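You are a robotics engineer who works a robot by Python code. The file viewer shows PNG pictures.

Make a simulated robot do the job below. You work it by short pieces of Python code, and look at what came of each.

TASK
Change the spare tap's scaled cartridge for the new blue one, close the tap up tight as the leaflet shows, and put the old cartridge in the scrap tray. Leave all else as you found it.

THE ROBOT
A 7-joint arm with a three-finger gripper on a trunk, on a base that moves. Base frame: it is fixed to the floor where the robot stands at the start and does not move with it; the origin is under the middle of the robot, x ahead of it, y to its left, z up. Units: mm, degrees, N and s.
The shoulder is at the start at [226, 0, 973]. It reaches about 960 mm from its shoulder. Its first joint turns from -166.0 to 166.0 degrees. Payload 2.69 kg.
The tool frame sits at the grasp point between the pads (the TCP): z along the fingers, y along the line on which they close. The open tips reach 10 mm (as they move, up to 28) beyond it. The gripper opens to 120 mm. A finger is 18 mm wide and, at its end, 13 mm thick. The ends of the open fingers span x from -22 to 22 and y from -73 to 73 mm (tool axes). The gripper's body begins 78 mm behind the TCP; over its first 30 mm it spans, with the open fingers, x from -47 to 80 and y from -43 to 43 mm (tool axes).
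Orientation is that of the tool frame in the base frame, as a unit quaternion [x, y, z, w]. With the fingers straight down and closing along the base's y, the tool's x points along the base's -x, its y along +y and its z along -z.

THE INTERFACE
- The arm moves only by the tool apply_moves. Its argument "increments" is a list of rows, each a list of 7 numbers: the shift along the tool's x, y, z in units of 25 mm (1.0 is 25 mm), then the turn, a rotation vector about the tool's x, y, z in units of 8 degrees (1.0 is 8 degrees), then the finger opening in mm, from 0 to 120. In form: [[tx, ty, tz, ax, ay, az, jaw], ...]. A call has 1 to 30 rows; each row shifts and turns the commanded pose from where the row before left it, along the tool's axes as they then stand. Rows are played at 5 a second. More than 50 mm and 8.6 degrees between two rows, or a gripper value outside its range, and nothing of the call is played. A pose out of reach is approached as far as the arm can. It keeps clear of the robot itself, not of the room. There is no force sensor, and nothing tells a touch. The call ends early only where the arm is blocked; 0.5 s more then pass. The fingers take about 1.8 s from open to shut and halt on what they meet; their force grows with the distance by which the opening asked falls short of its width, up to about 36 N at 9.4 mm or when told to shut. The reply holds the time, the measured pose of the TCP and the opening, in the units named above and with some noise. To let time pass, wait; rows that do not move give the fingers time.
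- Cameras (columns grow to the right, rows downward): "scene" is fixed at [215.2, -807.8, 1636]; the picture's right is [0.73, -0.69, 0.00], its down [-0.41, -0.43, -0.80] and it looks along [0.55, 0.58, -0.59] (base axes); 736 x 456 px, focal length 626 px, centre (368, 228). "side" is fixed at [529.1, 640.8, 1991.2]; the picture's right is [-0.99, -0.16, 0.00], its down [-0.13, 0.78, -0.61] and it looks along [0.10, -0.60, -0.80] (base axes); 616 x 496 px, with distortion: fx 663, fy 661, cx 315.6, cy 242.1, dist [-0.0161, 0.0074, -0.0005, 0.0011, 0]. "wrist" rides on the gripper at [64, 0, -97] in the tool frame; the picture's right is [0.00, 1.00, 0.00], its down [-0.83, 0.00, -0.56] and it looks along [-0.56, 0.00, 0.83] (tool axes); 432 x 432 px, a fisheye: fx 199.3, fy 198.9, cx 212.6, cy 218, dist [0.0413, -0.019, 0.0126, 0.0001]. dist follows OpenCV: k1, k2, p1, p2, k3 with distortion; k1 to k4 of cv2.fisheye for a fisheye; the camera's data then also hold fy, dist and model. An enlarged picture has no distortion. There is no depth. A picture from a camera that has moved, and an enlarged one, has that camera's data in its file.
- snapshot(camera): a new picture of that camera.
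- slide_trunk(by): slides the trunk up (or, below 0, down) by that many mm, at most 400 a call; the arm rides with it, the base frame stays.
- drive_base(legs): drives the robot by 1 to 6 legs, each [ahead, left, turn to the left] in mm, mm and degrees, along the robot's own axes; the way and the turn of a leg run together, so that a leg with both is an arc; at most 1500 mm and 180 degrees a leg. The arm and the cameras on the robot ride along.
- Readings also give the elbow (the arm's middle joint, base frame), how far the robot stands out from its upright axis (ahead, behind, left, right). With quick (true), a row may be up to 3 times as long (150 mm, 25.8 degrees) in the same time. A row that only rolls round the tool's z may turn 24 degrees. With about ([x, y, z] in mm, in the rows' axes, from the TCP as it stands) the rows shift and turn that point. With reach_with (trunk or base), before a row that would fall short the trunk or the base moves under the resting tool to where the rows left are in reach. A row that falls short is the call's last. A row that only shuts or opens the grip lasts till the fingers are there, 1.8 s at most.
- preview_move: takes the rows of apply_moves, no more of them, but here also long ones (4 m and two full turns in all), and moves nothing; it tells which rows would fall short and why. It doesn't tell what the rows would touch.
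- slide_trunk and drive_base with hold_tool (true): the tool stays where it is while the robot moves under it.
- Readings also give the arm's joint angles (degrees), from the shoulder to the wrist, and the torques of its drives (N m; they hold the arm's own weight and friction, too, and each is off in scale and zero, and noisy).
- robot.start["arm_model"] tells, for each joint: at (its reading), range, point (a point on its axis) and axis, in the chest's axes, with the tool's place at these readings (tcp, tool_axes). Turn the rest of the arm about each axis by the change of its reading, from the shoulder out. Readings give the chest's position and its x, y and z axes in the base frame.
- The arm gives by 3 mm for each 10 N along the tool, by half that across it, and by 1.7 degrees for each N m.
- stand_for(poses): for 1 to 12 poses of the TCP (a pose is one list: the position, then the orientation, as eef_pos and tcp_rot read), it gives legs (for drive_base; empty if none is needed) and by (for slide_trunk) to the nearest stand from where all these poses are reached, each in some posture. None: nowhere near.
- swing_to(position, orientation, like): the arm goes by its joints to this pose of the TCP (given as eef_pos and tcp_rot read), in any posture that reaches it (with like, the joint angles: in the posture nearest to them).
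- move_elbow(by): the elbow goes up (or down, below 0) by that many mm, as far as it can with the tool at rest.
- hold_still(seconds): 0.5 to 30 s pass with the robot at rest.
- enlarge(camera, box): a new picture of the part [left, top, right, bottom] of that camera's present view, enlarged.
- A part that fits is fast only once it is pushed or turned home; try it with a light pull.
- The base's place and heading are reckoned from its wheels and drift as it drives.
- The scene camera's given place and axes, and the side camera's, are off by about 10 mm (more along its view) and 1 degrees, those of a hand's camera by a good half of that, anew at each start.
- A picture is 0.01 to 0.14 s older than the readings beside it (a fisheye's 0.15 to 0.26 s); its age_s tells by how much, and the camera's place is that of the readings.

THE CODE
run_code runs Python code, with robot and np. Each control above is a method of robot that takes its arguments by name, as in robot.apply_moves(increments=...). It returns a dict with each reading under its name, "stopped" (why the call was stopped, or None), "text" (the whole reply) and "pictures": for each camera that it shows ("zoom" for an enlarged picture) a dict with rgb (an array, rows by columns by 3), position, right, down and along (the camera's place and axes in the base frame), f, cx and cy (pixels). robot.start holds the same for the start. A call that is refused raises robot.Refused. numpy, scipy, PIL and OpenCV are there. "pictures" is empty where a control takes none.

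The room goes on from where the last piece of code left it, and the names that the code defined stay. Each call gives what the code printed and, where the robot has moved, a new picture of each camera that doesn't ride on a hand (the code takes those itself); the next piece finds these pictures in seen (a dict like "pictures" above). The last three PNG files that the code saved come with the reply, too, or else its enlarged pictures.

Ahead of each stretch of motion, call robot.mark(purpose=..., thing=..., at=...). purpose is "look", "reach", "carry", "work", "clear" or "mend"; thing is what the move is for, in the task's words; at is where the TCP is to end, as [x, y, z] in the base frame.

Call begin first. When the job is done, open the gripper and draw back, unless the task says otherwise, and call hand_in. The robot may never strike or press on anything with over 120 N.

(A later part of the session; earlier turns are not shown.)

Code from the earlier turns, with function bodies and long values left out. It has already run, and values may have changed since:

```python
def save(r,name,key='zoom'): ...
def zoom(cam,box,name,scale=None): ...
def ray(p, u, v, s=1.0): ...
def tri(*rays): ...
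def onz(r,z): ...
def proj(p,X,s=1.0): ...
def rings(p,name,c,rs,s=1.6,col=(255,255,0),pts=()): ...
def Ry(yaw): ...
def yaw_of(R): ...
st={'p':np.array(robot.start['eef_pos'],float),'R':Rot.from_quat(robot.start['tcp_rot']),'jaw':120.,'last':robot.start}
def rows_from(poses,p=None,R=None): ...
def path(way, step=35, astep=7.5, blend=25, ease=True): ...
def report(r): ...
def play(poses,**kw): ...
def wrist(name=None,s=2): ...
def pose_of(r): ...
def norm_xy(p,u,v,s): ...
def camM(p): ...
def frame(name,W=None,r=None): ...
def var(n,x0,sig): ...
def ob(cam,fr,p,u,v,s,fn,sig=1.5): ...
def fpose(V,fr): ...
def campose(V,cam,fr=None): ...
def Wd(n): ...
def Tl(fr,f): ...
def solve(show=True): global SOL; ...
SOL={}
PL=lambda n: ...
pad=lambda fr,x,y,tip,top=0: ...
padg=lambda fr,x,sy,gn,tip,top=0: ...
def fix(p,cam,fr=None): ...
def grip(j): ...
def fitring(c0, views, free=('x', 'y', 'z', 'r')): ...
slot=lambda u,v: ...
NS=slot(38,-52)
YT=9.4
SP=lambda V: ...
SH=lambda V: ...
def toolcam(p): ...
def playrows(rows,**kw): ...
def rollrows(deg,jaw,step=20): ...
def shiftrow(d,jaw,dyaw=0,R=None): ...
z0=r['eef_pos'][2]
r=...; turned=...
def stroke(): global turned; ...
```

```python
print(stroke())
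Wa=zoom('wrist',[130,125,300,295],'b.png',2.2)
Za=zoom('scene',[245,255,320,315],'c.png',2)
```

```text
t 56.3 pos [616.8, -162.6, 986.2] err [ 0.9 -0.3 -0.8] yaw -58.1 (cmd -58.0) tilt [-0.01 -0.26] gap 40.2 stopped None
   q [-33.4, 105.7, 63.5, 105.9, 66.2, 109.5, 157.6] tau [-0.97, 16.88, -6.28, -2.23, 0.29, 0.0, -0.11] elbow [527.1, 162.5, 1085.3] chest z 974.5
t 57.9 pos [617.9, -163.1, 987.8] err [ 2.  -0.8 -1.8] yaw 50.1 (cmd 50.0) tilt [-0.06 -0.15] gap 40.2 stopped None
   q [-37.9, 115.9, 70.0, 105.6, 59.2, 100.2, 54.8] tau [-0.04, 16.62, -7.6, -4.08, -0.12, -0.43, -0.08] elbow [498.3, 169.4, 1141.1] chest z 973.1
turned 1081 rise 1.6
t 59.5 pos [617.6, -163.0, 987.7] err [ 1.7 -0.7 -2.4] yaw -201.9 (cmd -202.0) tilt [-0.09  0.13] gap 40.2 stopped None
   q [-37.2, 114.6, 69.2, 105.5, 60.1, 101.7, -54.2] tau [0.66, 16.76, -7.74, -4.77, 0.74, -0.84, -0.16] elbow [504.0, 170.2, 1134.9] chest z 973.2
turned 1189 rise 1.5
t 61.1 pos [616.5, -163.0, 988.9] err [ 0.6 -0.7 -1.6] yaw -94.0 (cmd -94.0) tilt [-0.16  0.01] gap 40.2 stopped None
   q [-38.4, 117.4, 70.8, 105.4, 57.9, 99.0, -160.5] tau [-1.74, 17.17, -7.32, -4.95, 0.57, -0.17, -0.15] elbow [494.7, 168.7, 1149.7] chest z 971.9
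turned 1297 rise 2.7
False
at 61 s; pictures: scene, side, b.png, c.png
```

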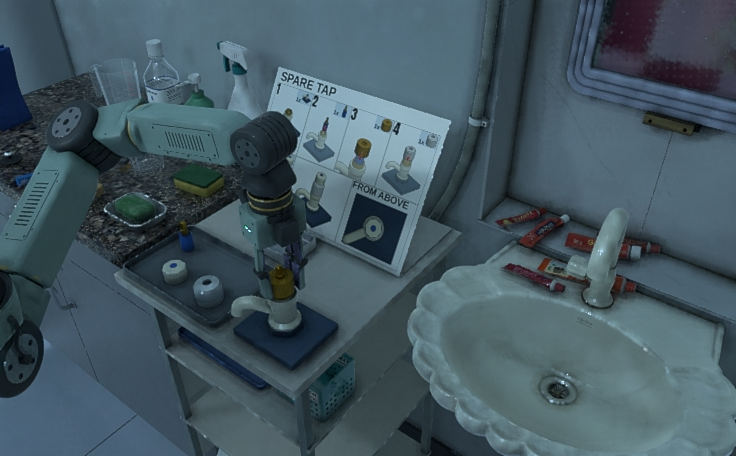

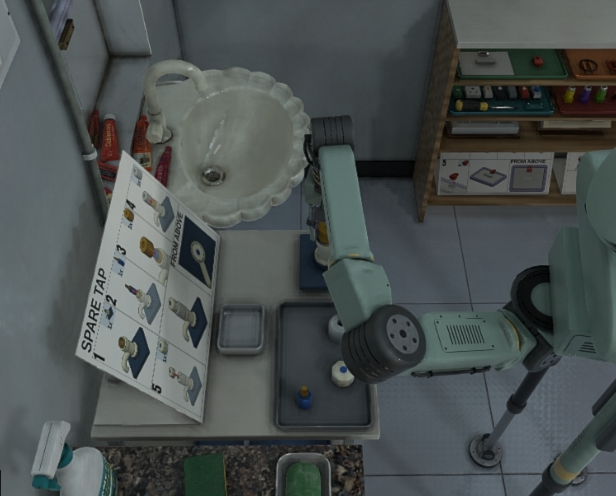

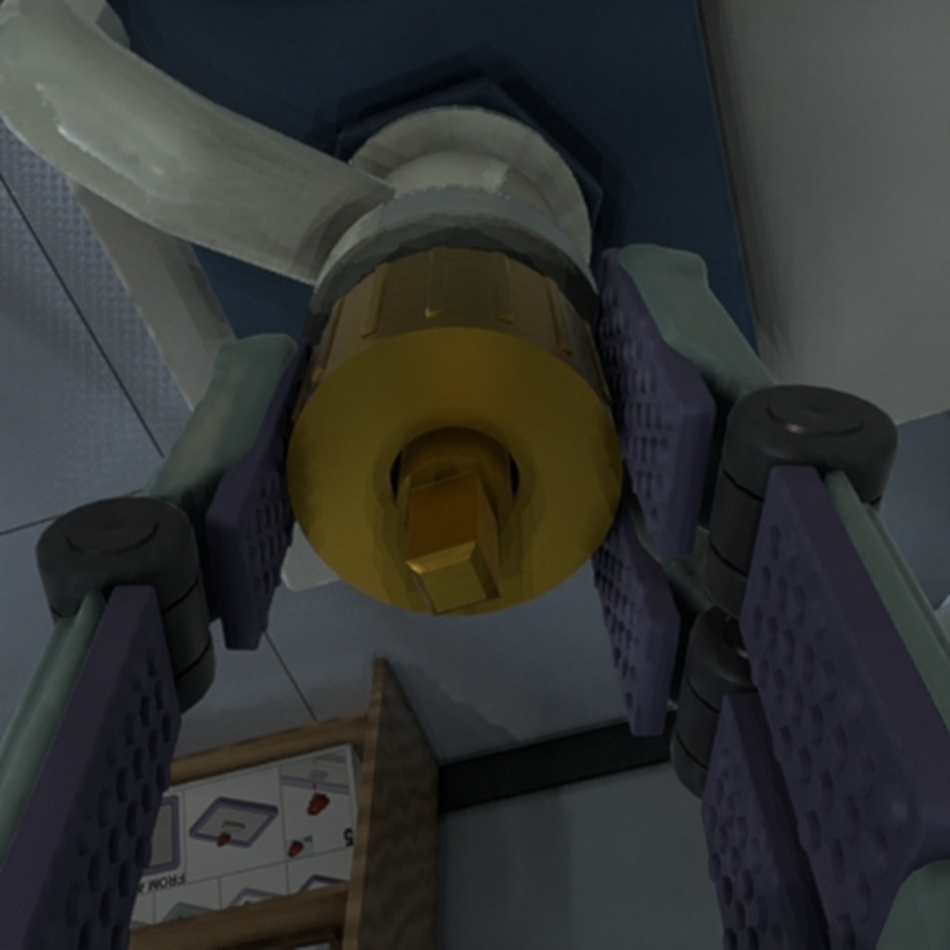

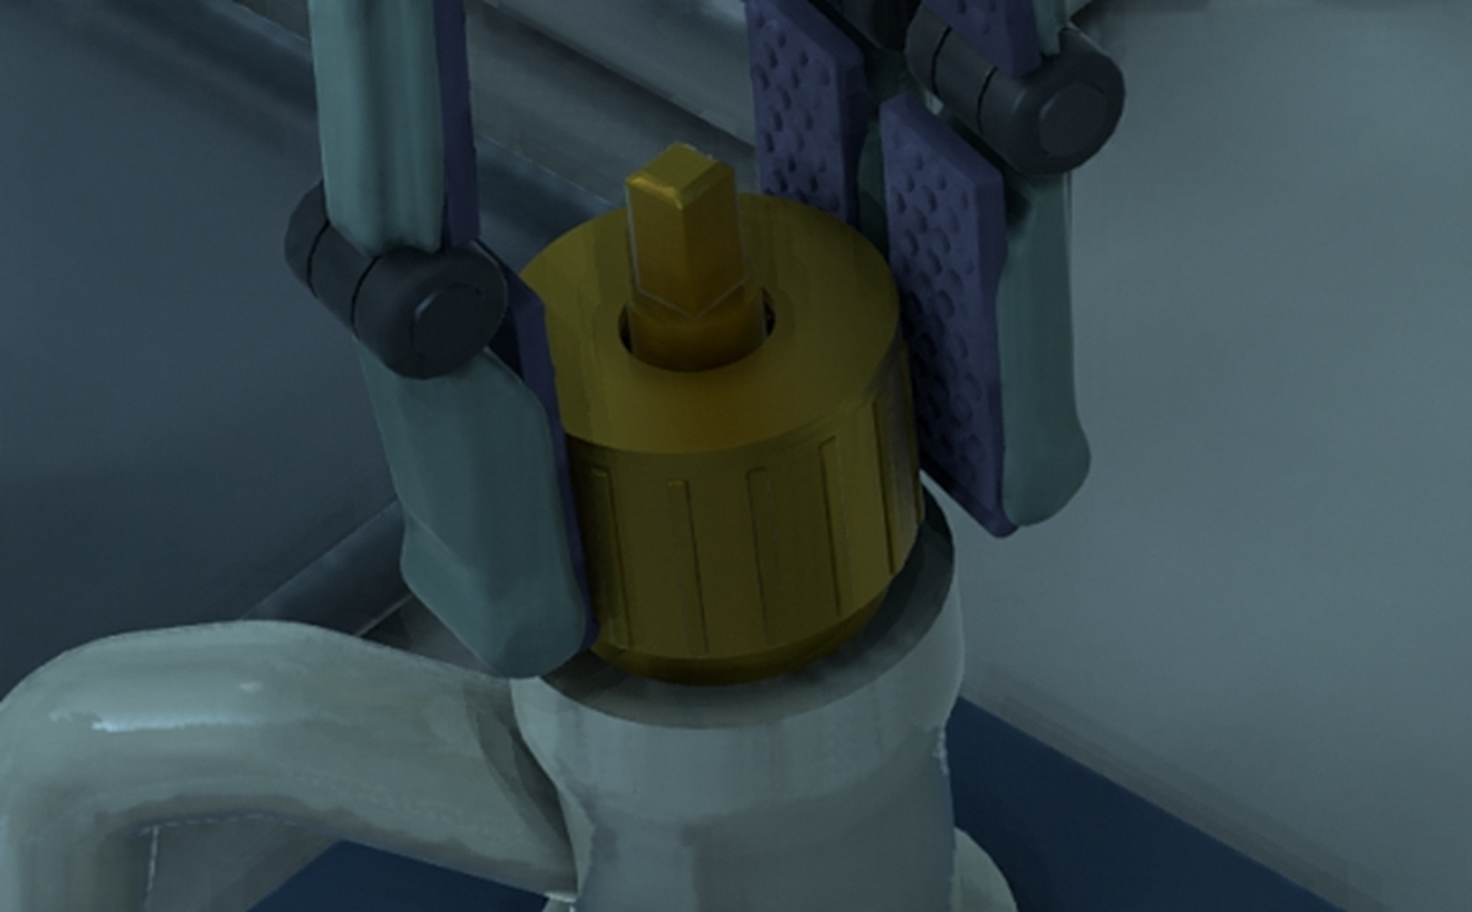

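```python
def stroke():
    global turned
    r=playrows([shiftrow([0,0,-2.15],25),[0,0,0,0,0,0,53]]+rollrows(-324,53,23.5)+[[0,0,0,0,0,0,25]])
    z0=r['eef_pos'][2]
    for k,seg in enumerate((154,154)):
        r=playrows([shiftrow([0,0,2.8 if k==0 else 0.7],25,8)]+rollrows(seg,25,22.5)); turned+=seg+8
        print('turned',turned,'rise',round(r['eef_pos'][2]-z0,1))
        if (r['joint torques'][2]>-6.9 and r['joint torques'][3]>-3.9) or r['stopped']: return True
    return False
print(stroke())
Wa=zoom('wrist',[130,125,300,295],'b.png',2.2)
Za=zoom('scene',[245,255,320,315],'c.png',2)
```

```text
t 65.8 pos [616.8, -162.8, 988.5] err [ 0.9 -0.5  0.1] yaw -58.2 (cmd -58.0) tilt [-0.11 -0.2 ] gap 40.2 stopped None
   q [-34.2, 107.8, 64.8, 105.4, 64.7, 107.9, 158.9] tau [-0.48, 16.59, -6.23, -2.12, -0.12, -0.13, -0.14] elbow [523.4, 161.9, 1099.1] chest z 973.5
t 67.9 pos [616.6, -162.7, 990.4] err [ 0.7 -0.4 -0.8] yaw -255.7 (cmd -256.0) tilt [ 0.09 -0.07] gap 40.2 stopped None
   q [-37.8, 116.3, 69.9, 105.2, 58.9, 100.4, 0.7] tau [-0.43, 15.78, -6.53, -2.97, -0.15, -0.48, -0.11] elbow [496.9, 168.6, 1145.7] chest z 973.6
turned 1459 rise 1.9
True
at 68 s; pictures: scene, side, b.png, c.png
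```

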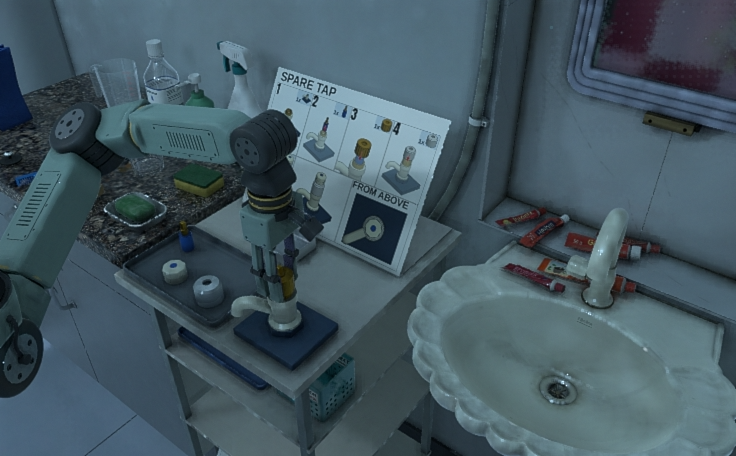

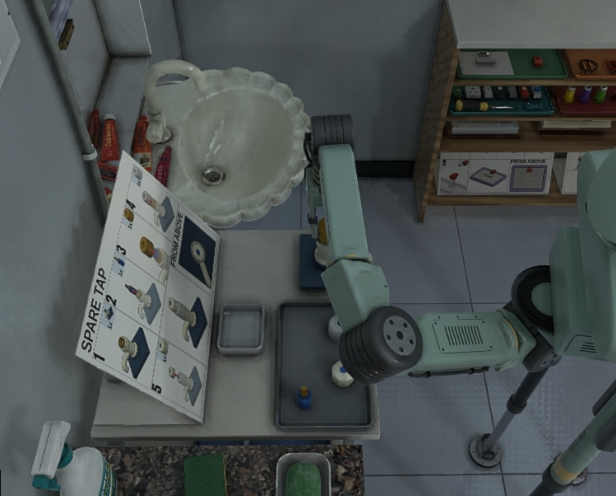

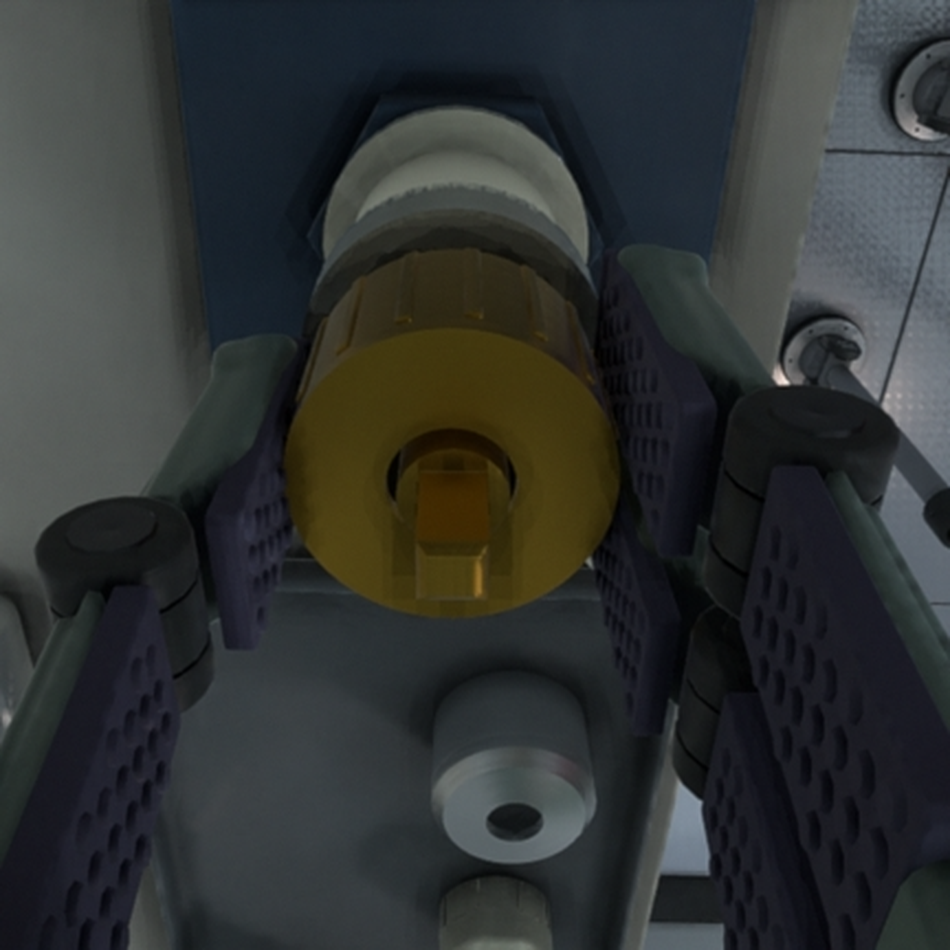

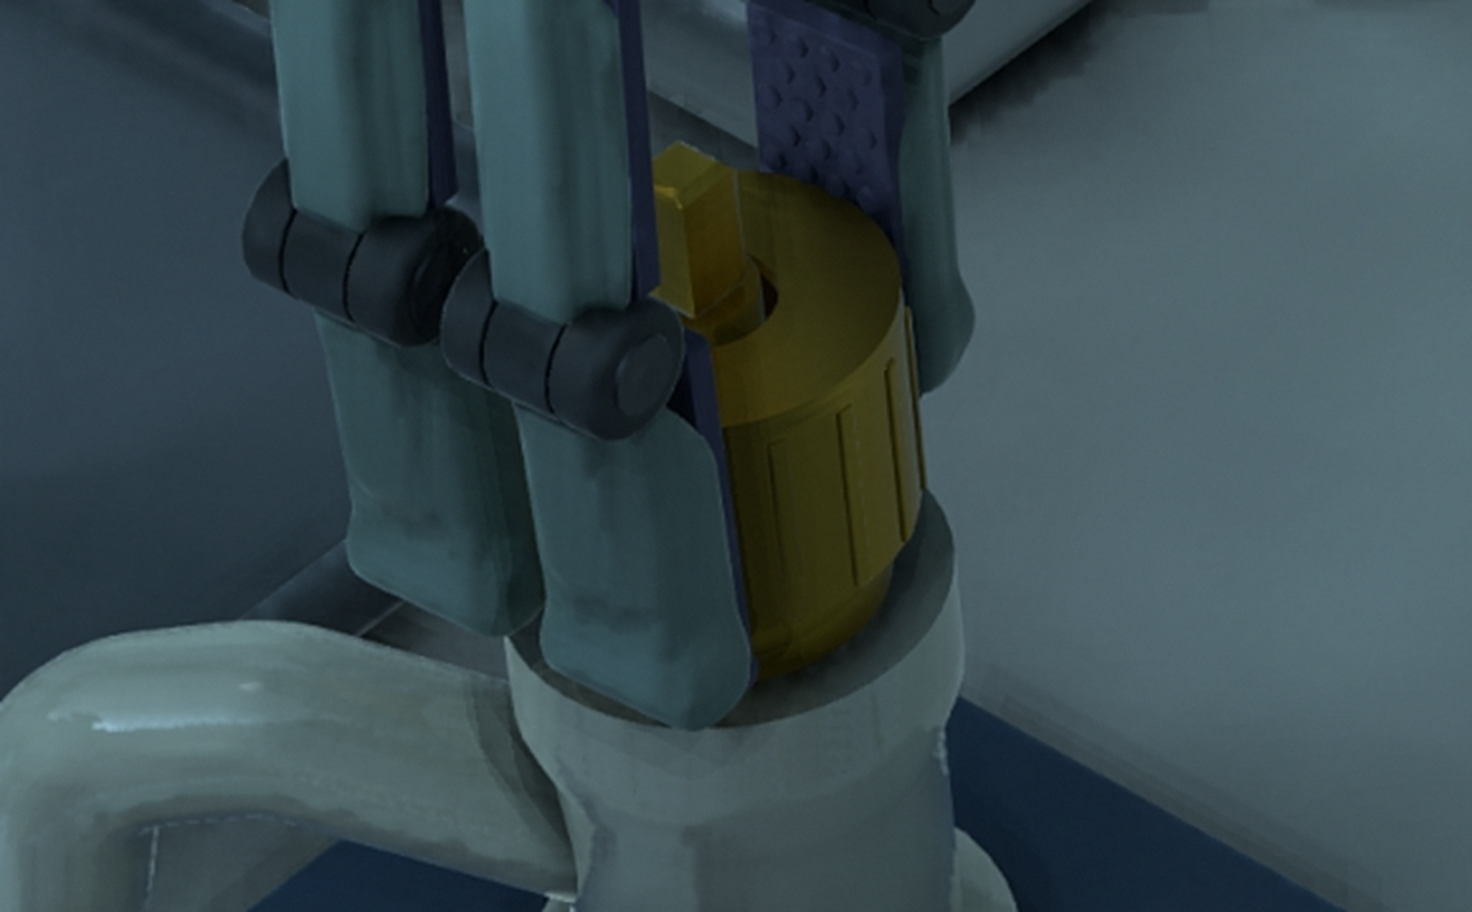

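```python
tW=toolcam(Wa)
print('nut top in hand (fwd,left,up,r)',fitring((0,0,-3,20.67),[(tW,[(286,470),(335,368),(453,328),(575,372),(620,478),(570,580),(455,617),(335,575)],2.2)],('x','y','z')))
Wn1=Wa
robot.mark(purpose='carry',thing="the spare tap's brass nut",at=[*map(float,NS),895])
NX=st['p'][:2].copy()
r=play(path([([*NX,1046],None,25)],step=9))
Za=zoom('scene',[240,235,330,325],'c.png',2)
```

```text
nut top in hand (fwd,left,up,r) (array([ 0.52,  0.13, -3.31, 20.67]), array([-0.05,  0.15, -0.06,  0.02, -0.21,  0.3 , -0.12, -0.04]))
t 69.7 pos [615.5, -162.2, 1045.7] err [-0.4  0.1 -0.3] yaw -255.9 (cmd -256.0) tilt [0.16 0.02] gap 40.2 stopped None
   q [-36.6, 120.1, 66.4, 98.5, 55.5, 105.6, 2.8] tau [-0.07, 15.51, -6.11, -3.44, -0.19, -0.13, -0.08] elbow [491.4, 155.5, 1167.5] chest z 973.5
at 70 s; pictures: scene, side, c.png
```

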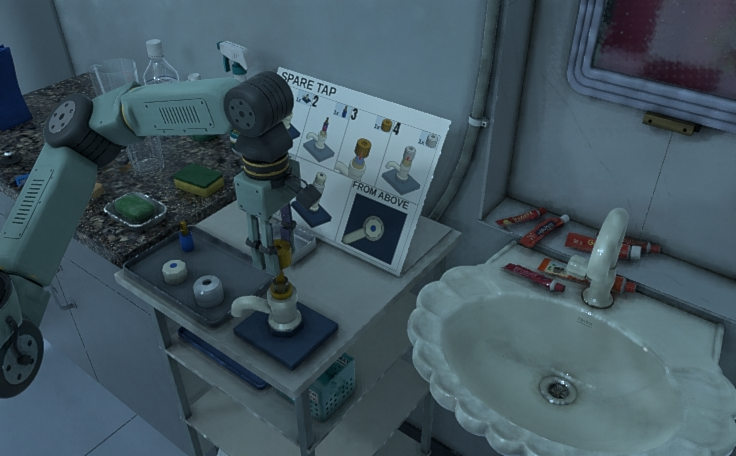

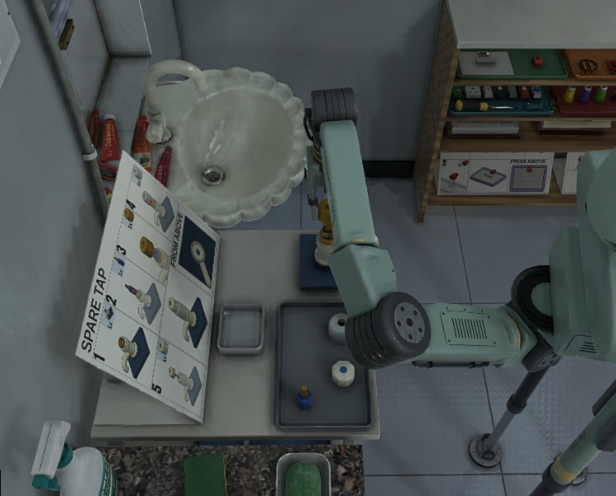

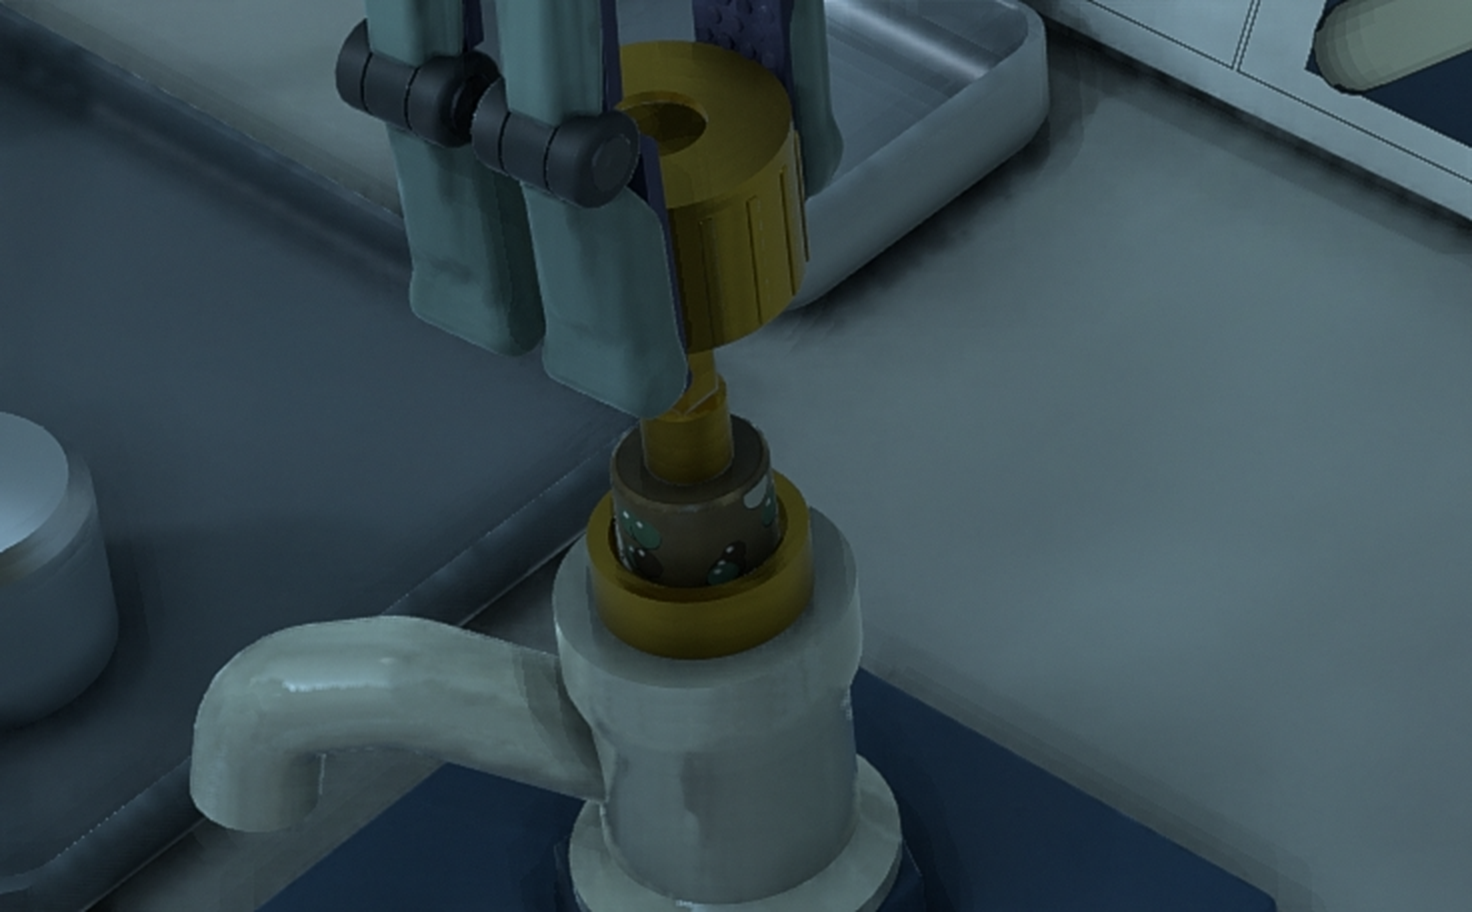

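```python
pp=path([([*NX,1054],102,25),([*NS,1020],22,25),([*NS,903],YT,25)],step=34,astep=8.3,blend=40)+[(np.array([*NS,897]),Ry(YT),25),(np.array([*NS,894.3]),Ry(YT),25)]
r=play(pp)
Wa=zoom('wrist',[130,125,300,295],'c.png',2.2)
Sn1=zoom('side',[300,205,356,261],'a.png',2)
Sn2=zoom('scene',[245,255,320,315],'b.png',2)
```

```text
t 73.4 pos [639.2, 18.4, 896.2] err [ 0.7 -1.   1.9] yaw 9.5 (cmd 9.4) tilt [-0.36  0.2 ] gap 40.2 stopped None
   q [-62.4, 102.5, 73.1, 115.4, 71.1, 99.7, 114.0] tau [-0.63, 16.41, -6.83, -1.52, -0.22, -0.18, -0.14] elbow [419.8, 293.4, 1061.5] chest z 973.0
at 73 s; pictures: scene, side, c.png, a.png, b.png
```

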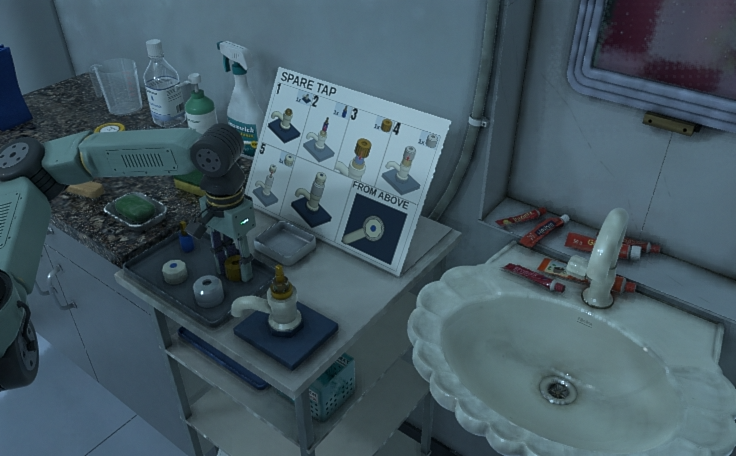

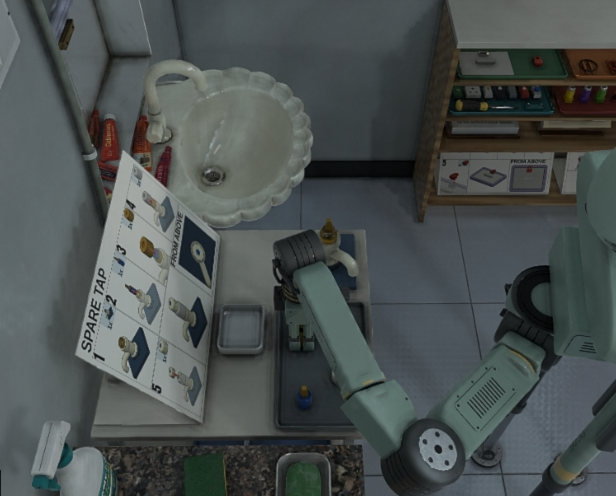

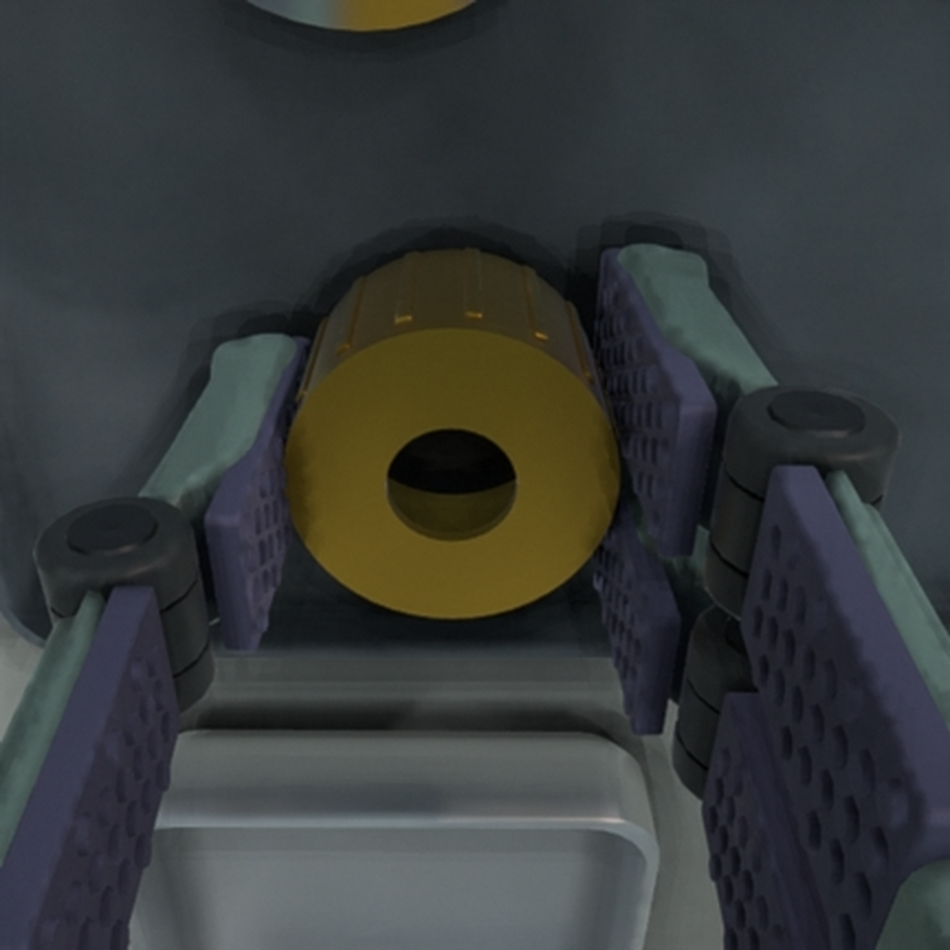

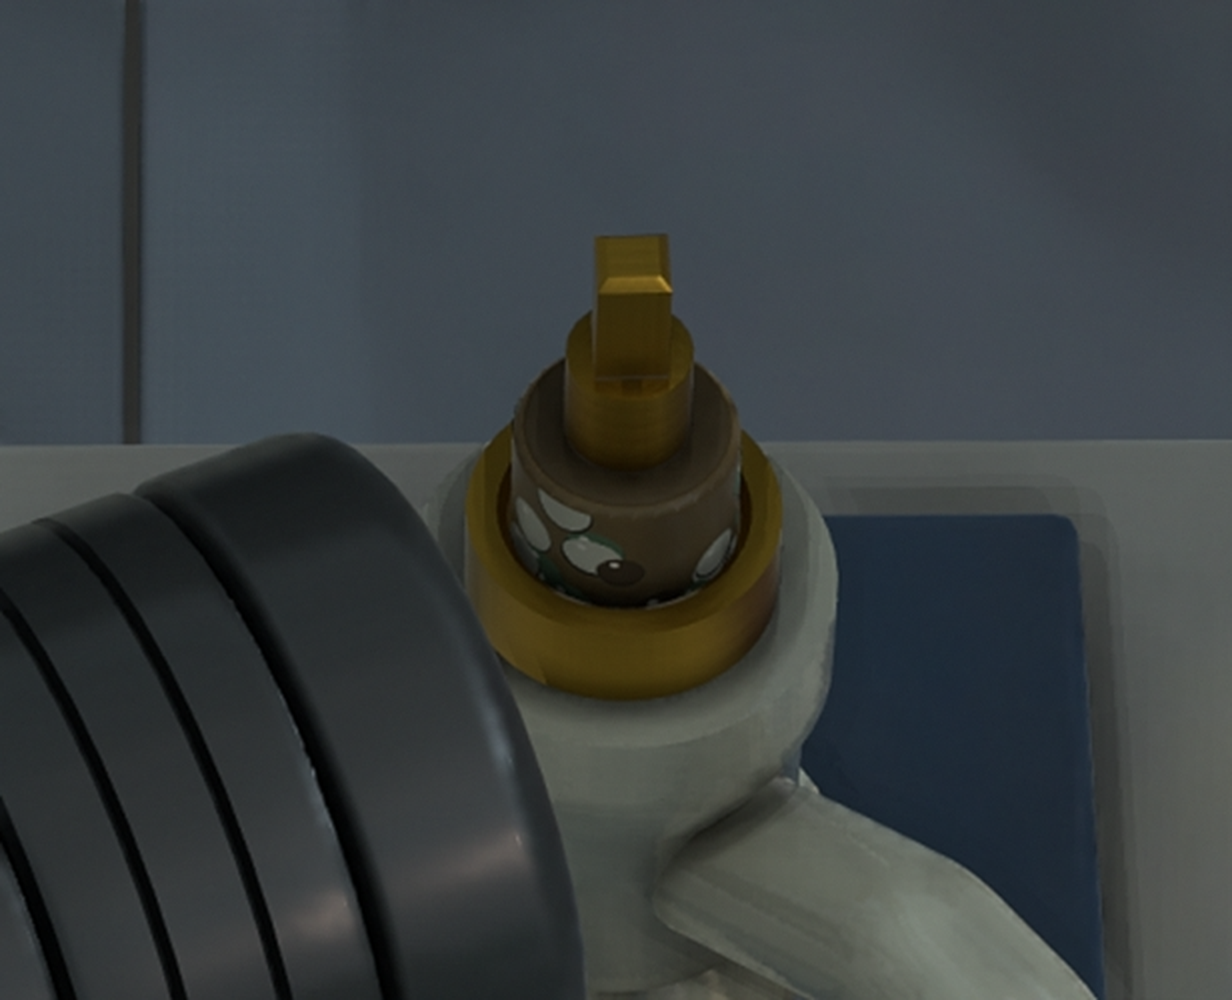

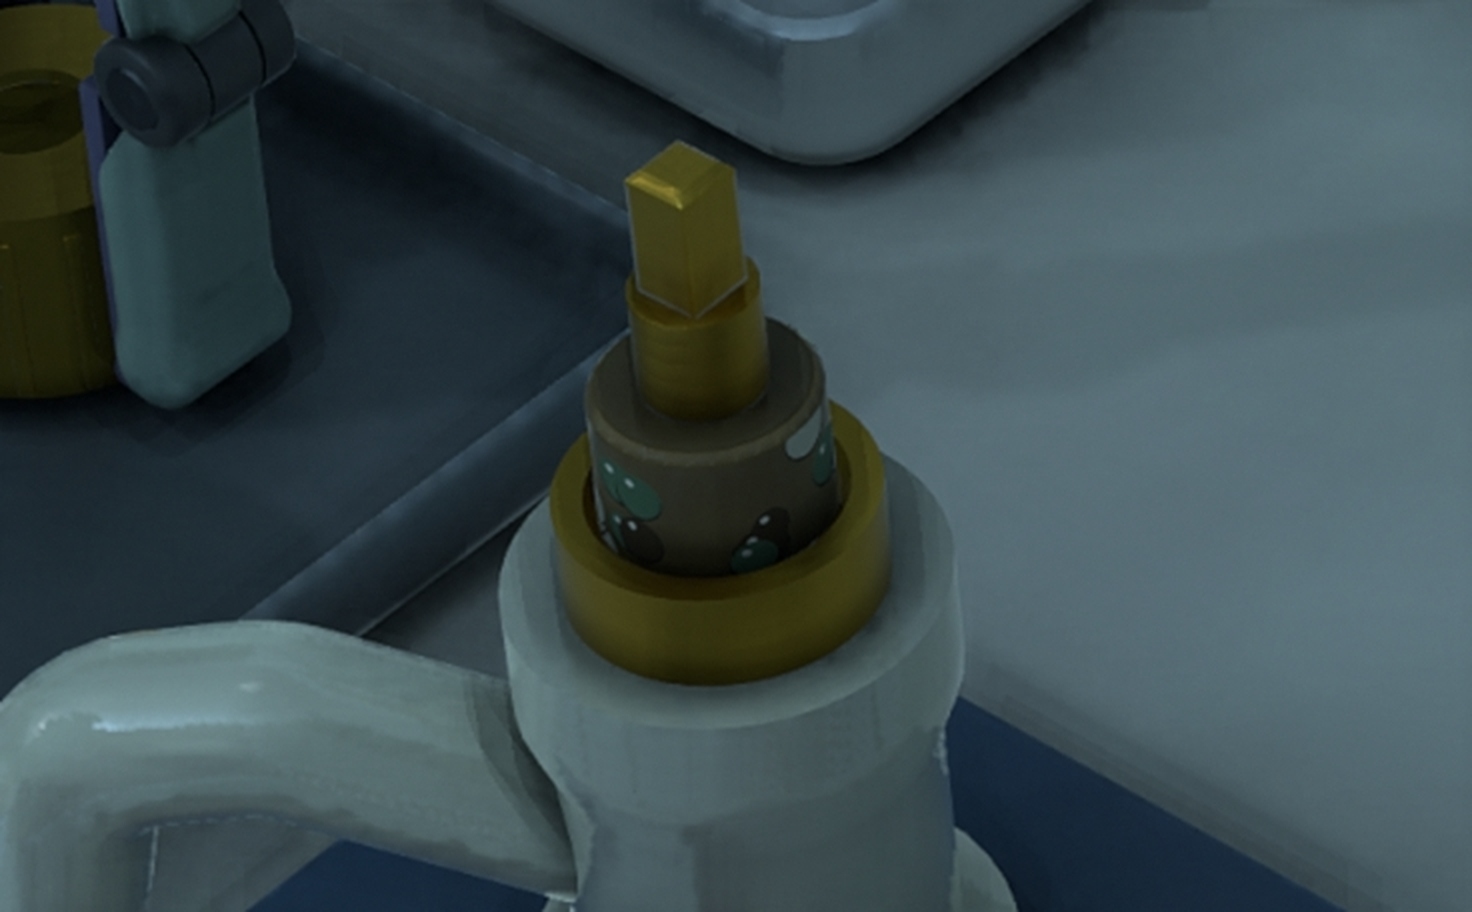

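```python
g1=fix(Sn1,'side');g2=fix(Sn2,'scene');TAP=SOL['tap'][:2].copy()
print('boss top outer',fitring((*TAP,962,17.5),[(g1,[(467,510),(505,432),(520,603),(625,634),(735,598),(782,505)],2),(g2,[(550,500),(600,580),(700,601),(820,565),(885,470)],2)]))
print('boss top inner',fitring((*TAP,962,14),[(g1,[(497,510),(545,583),(625,606),(715,578),(752,508)],2),(g2,[(582,498),(630,563),(710,577),(805,548),(852,478)],2)]))
print('cart top',fitring((*TAP,977,12.3),[(g1,[(512,430),(560,495),(625,514),(700,492),(741,425)],2),(g2,[(587,400),(630,450),(700,464),(790,437),(826,378)],2)]))
print('shoulder',fitring((*TAP,950,24.7),[(g2,[(499,595),(560,692),(700,728),(860,680),(954,555)],2)],('z','r')))
robot.mark(purpose='clear',thing="the spare tap's brass nut",at=[*map(float,NS),960])
r=play([(np.array([*NS,894.5]),Ry(YT),55)]); NSS=dict(p=st['p'].copy(),meas=pose_of(r))
CX=np.array([615.8,-162.0])
robot.mark(purpose='reach',thing="the old scaled cartridge",at=[*map(float,TAP),992.5])
r=play(path([([*NS,975],YT,55),([*CX,1075],YT,46),([*CX,992.5],YT,42)],step=34,blend=35))
Wa=zoom('wrist',[150,140,280,270],'a.png',2.2); frame('H',Wa)
Za=zoom('scene',[245,255,320,315],'b.png',2)
```

```text
boss top outer (array([ 616.81, -161.83,  961.57,   17.31]), array([ 0.08, -0.29,  0.1 , -0.12, -0.23,  0.03,  0.05,  0.24,  0.07,
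       -0.26,  0.34]))
boss top inner (array([ 616.82, -162.12,  962.07,   14.07]), array([ 0.08, -0.02, -0.06, -0.02, -0.1 ,  0.08,  0.09,  0.01, -0.01,
       -0.04]))
cart top (array([ 616.98, -162.36,  976.31,   12.44]), array([ 0.1 , -0.08,  0.11, -0.09,  0.07,  0.06, -0.15,  0.01,  0.17,
       -0.19]))
shoulder (array([ 616.83, -162.09,  950.34,   23.93]), array([ 0.09,  0.31,  0.37, -0.64, -0.14]))
t 74.2 pos [639.2, 18.2, 896.2] err [ 0.7 -1.2  1.7] yaw 9.5 (cmd 9.4) tilt [0. 0.] gap 54.5 stopped None
   q [-62.6, 102.4, 73.0, 115.6, 71.2, 99.5, 114.0] tau [-0.24, 16.77, -6.6, -1.79, -0.22, -0.12, -0.1] elbow [419.2, 294.3, 1059.9] chest z 973.0
t 77.3 pos [616.8, -162.2, 993.7] err [ 1.  -0.2  1.2] yaw 9.3 (cmd 9.4) tilt [ 0.01 -0.11] gap 41.8 stopped None
   q [-37.2, 115.1, 68.8, 105.0, 59.7, 101.8, 94.9] tau [-0.08, 16.11, -6.11, -3.09, -0.2, -0.08, -0.13] elbow [502.7, 167.9, 1137.1] chest z 973.3
frame H reading [ 616.8 -162.2  993.7] 9.29 cam [ 616.2 -162.4  993. ] 9.51 [ 0.07 -0.1 ]
at 77 s; pictures: scene, side, a.png, b.png
```

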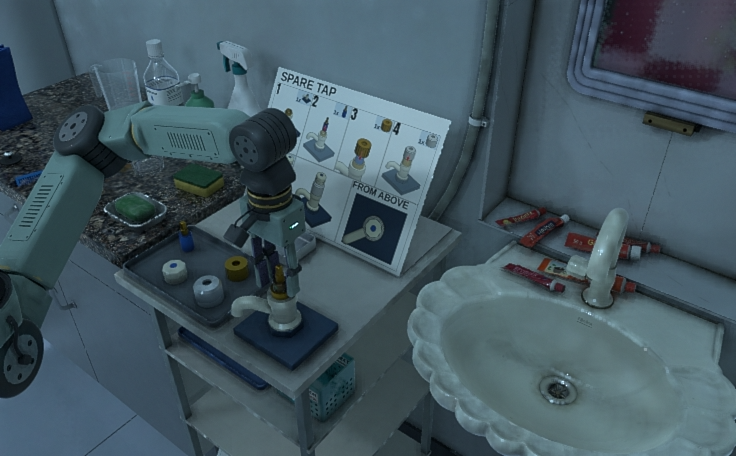

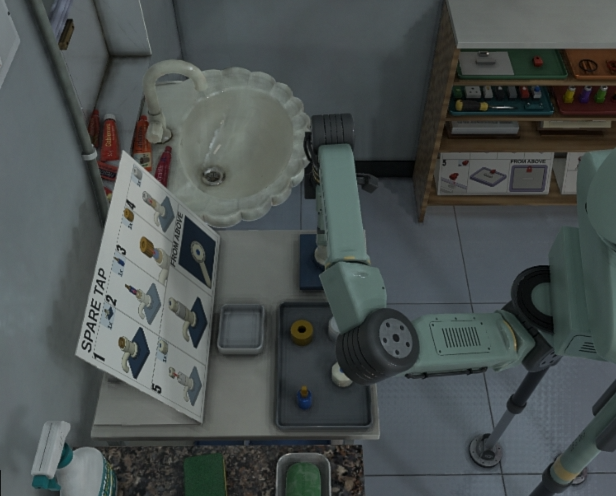

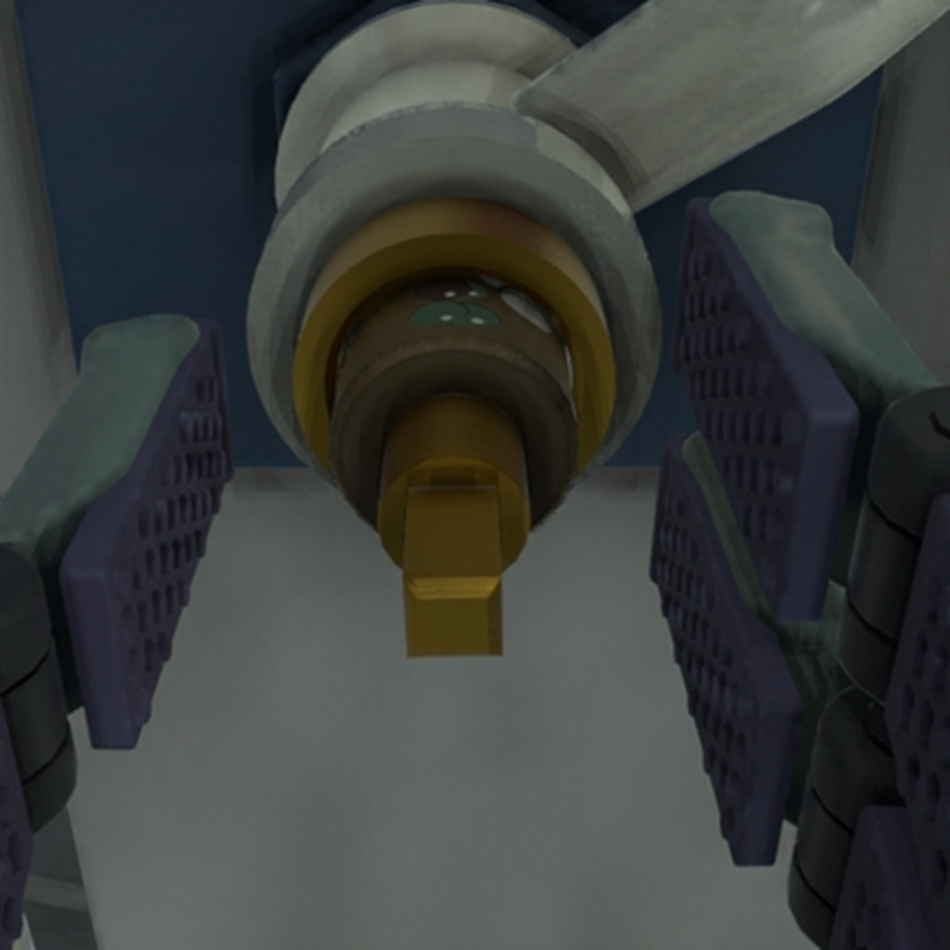

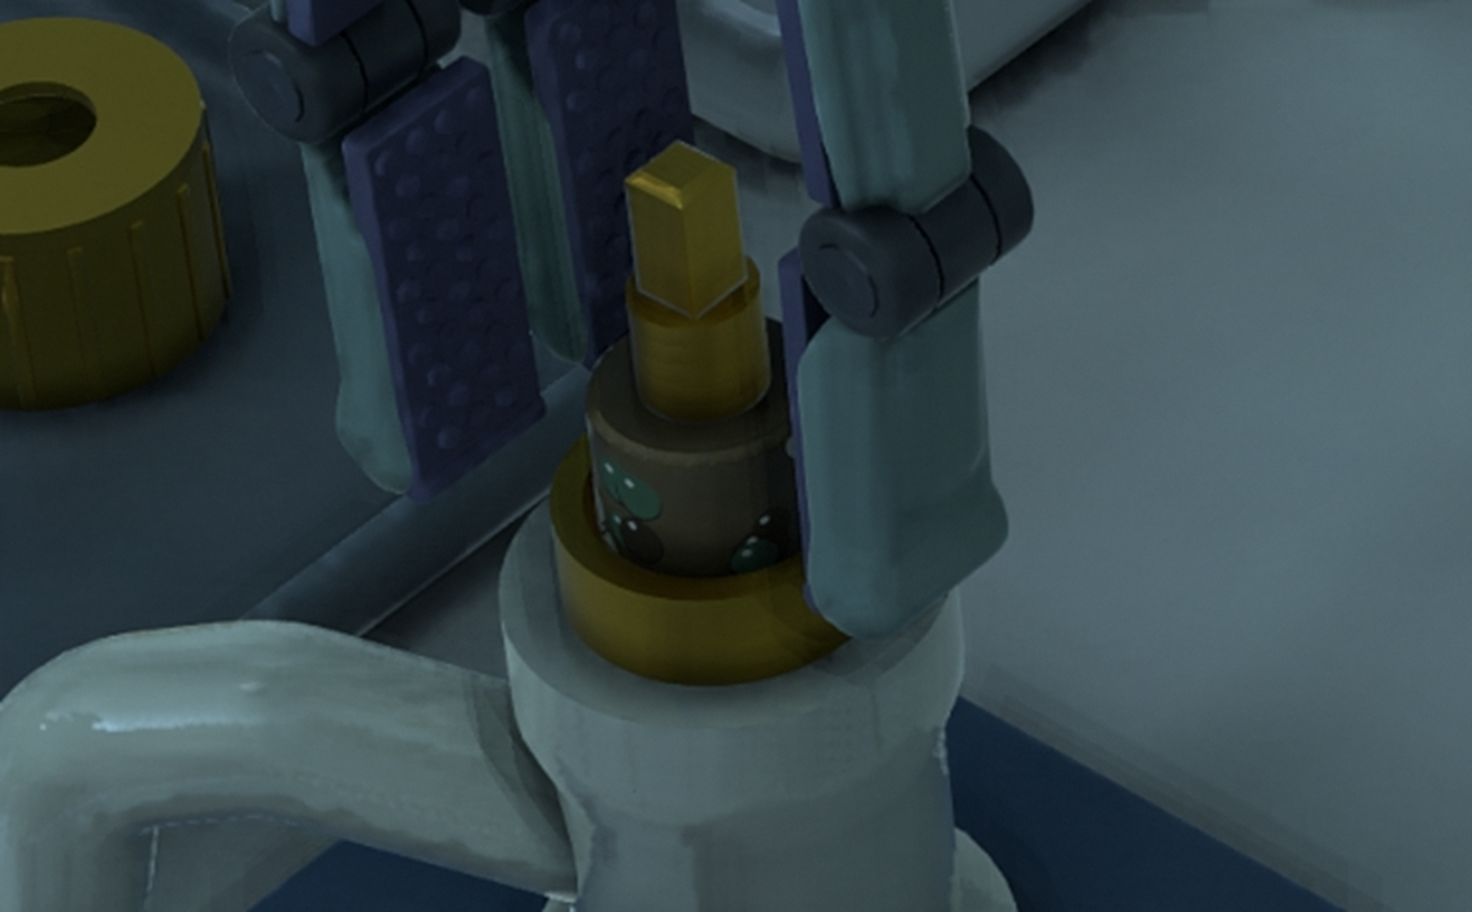

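```python
ob('wrist','H',Wa,454,625,2.2,SP,3)
r=grip(12)
Wo0=zoom('wrist',[150,140,280,270],'a.png',2.2); OC=dict(p=st['p'].copy(),meas=pose_of(r))
robot.mark(purpose='work',thing="the old scaled cartridge",at=[*map(float,TAP),1030])
r=play(path([([*CX,1030],YT,12)],step=7))
Wo1=zoom('wrist',[150,140,280,270],'b.png',2.2)
Za=zoom('scene',[240,235,330,325],'c.png',2)
```

```text
t 78.3 pos [616.8, -162.3, 993.7] err [ 1.  -0.3  1.2] yaw 9.3 (cmd 9.4) tilt [ 0.01 -0.11] gap 24.4 stopped None
   q [-37.2, 115.1, 68.9, 105.0, 59.7, 101.8, 94.9] tau [-0.48, 15.45, -6.18, -2.8, -0.2, -0.17, -0.12] elbow [502.7, 167.9, 1137.1] chest z 973.3
t 80.0 pos [616.7, -162.2, 1029.9] err [ 0.9 -0.2 -0.1] yaw 9.3 (cmd 9.4) tilt [ 0.01 -0.11] gap 24.4 stopped None
   q [-36.4, 117.5, 66.3, 100.5, 57.4, 105.3, 96.2] tau [0.19, 15.97, -6.04, -3.11, -0.23, -0.11, -0.1] elbow [499.2, 161.0, 1150.5] chest z 973.3
at 80 s; pictures: scene, side, a.png, b.png, c.png
```

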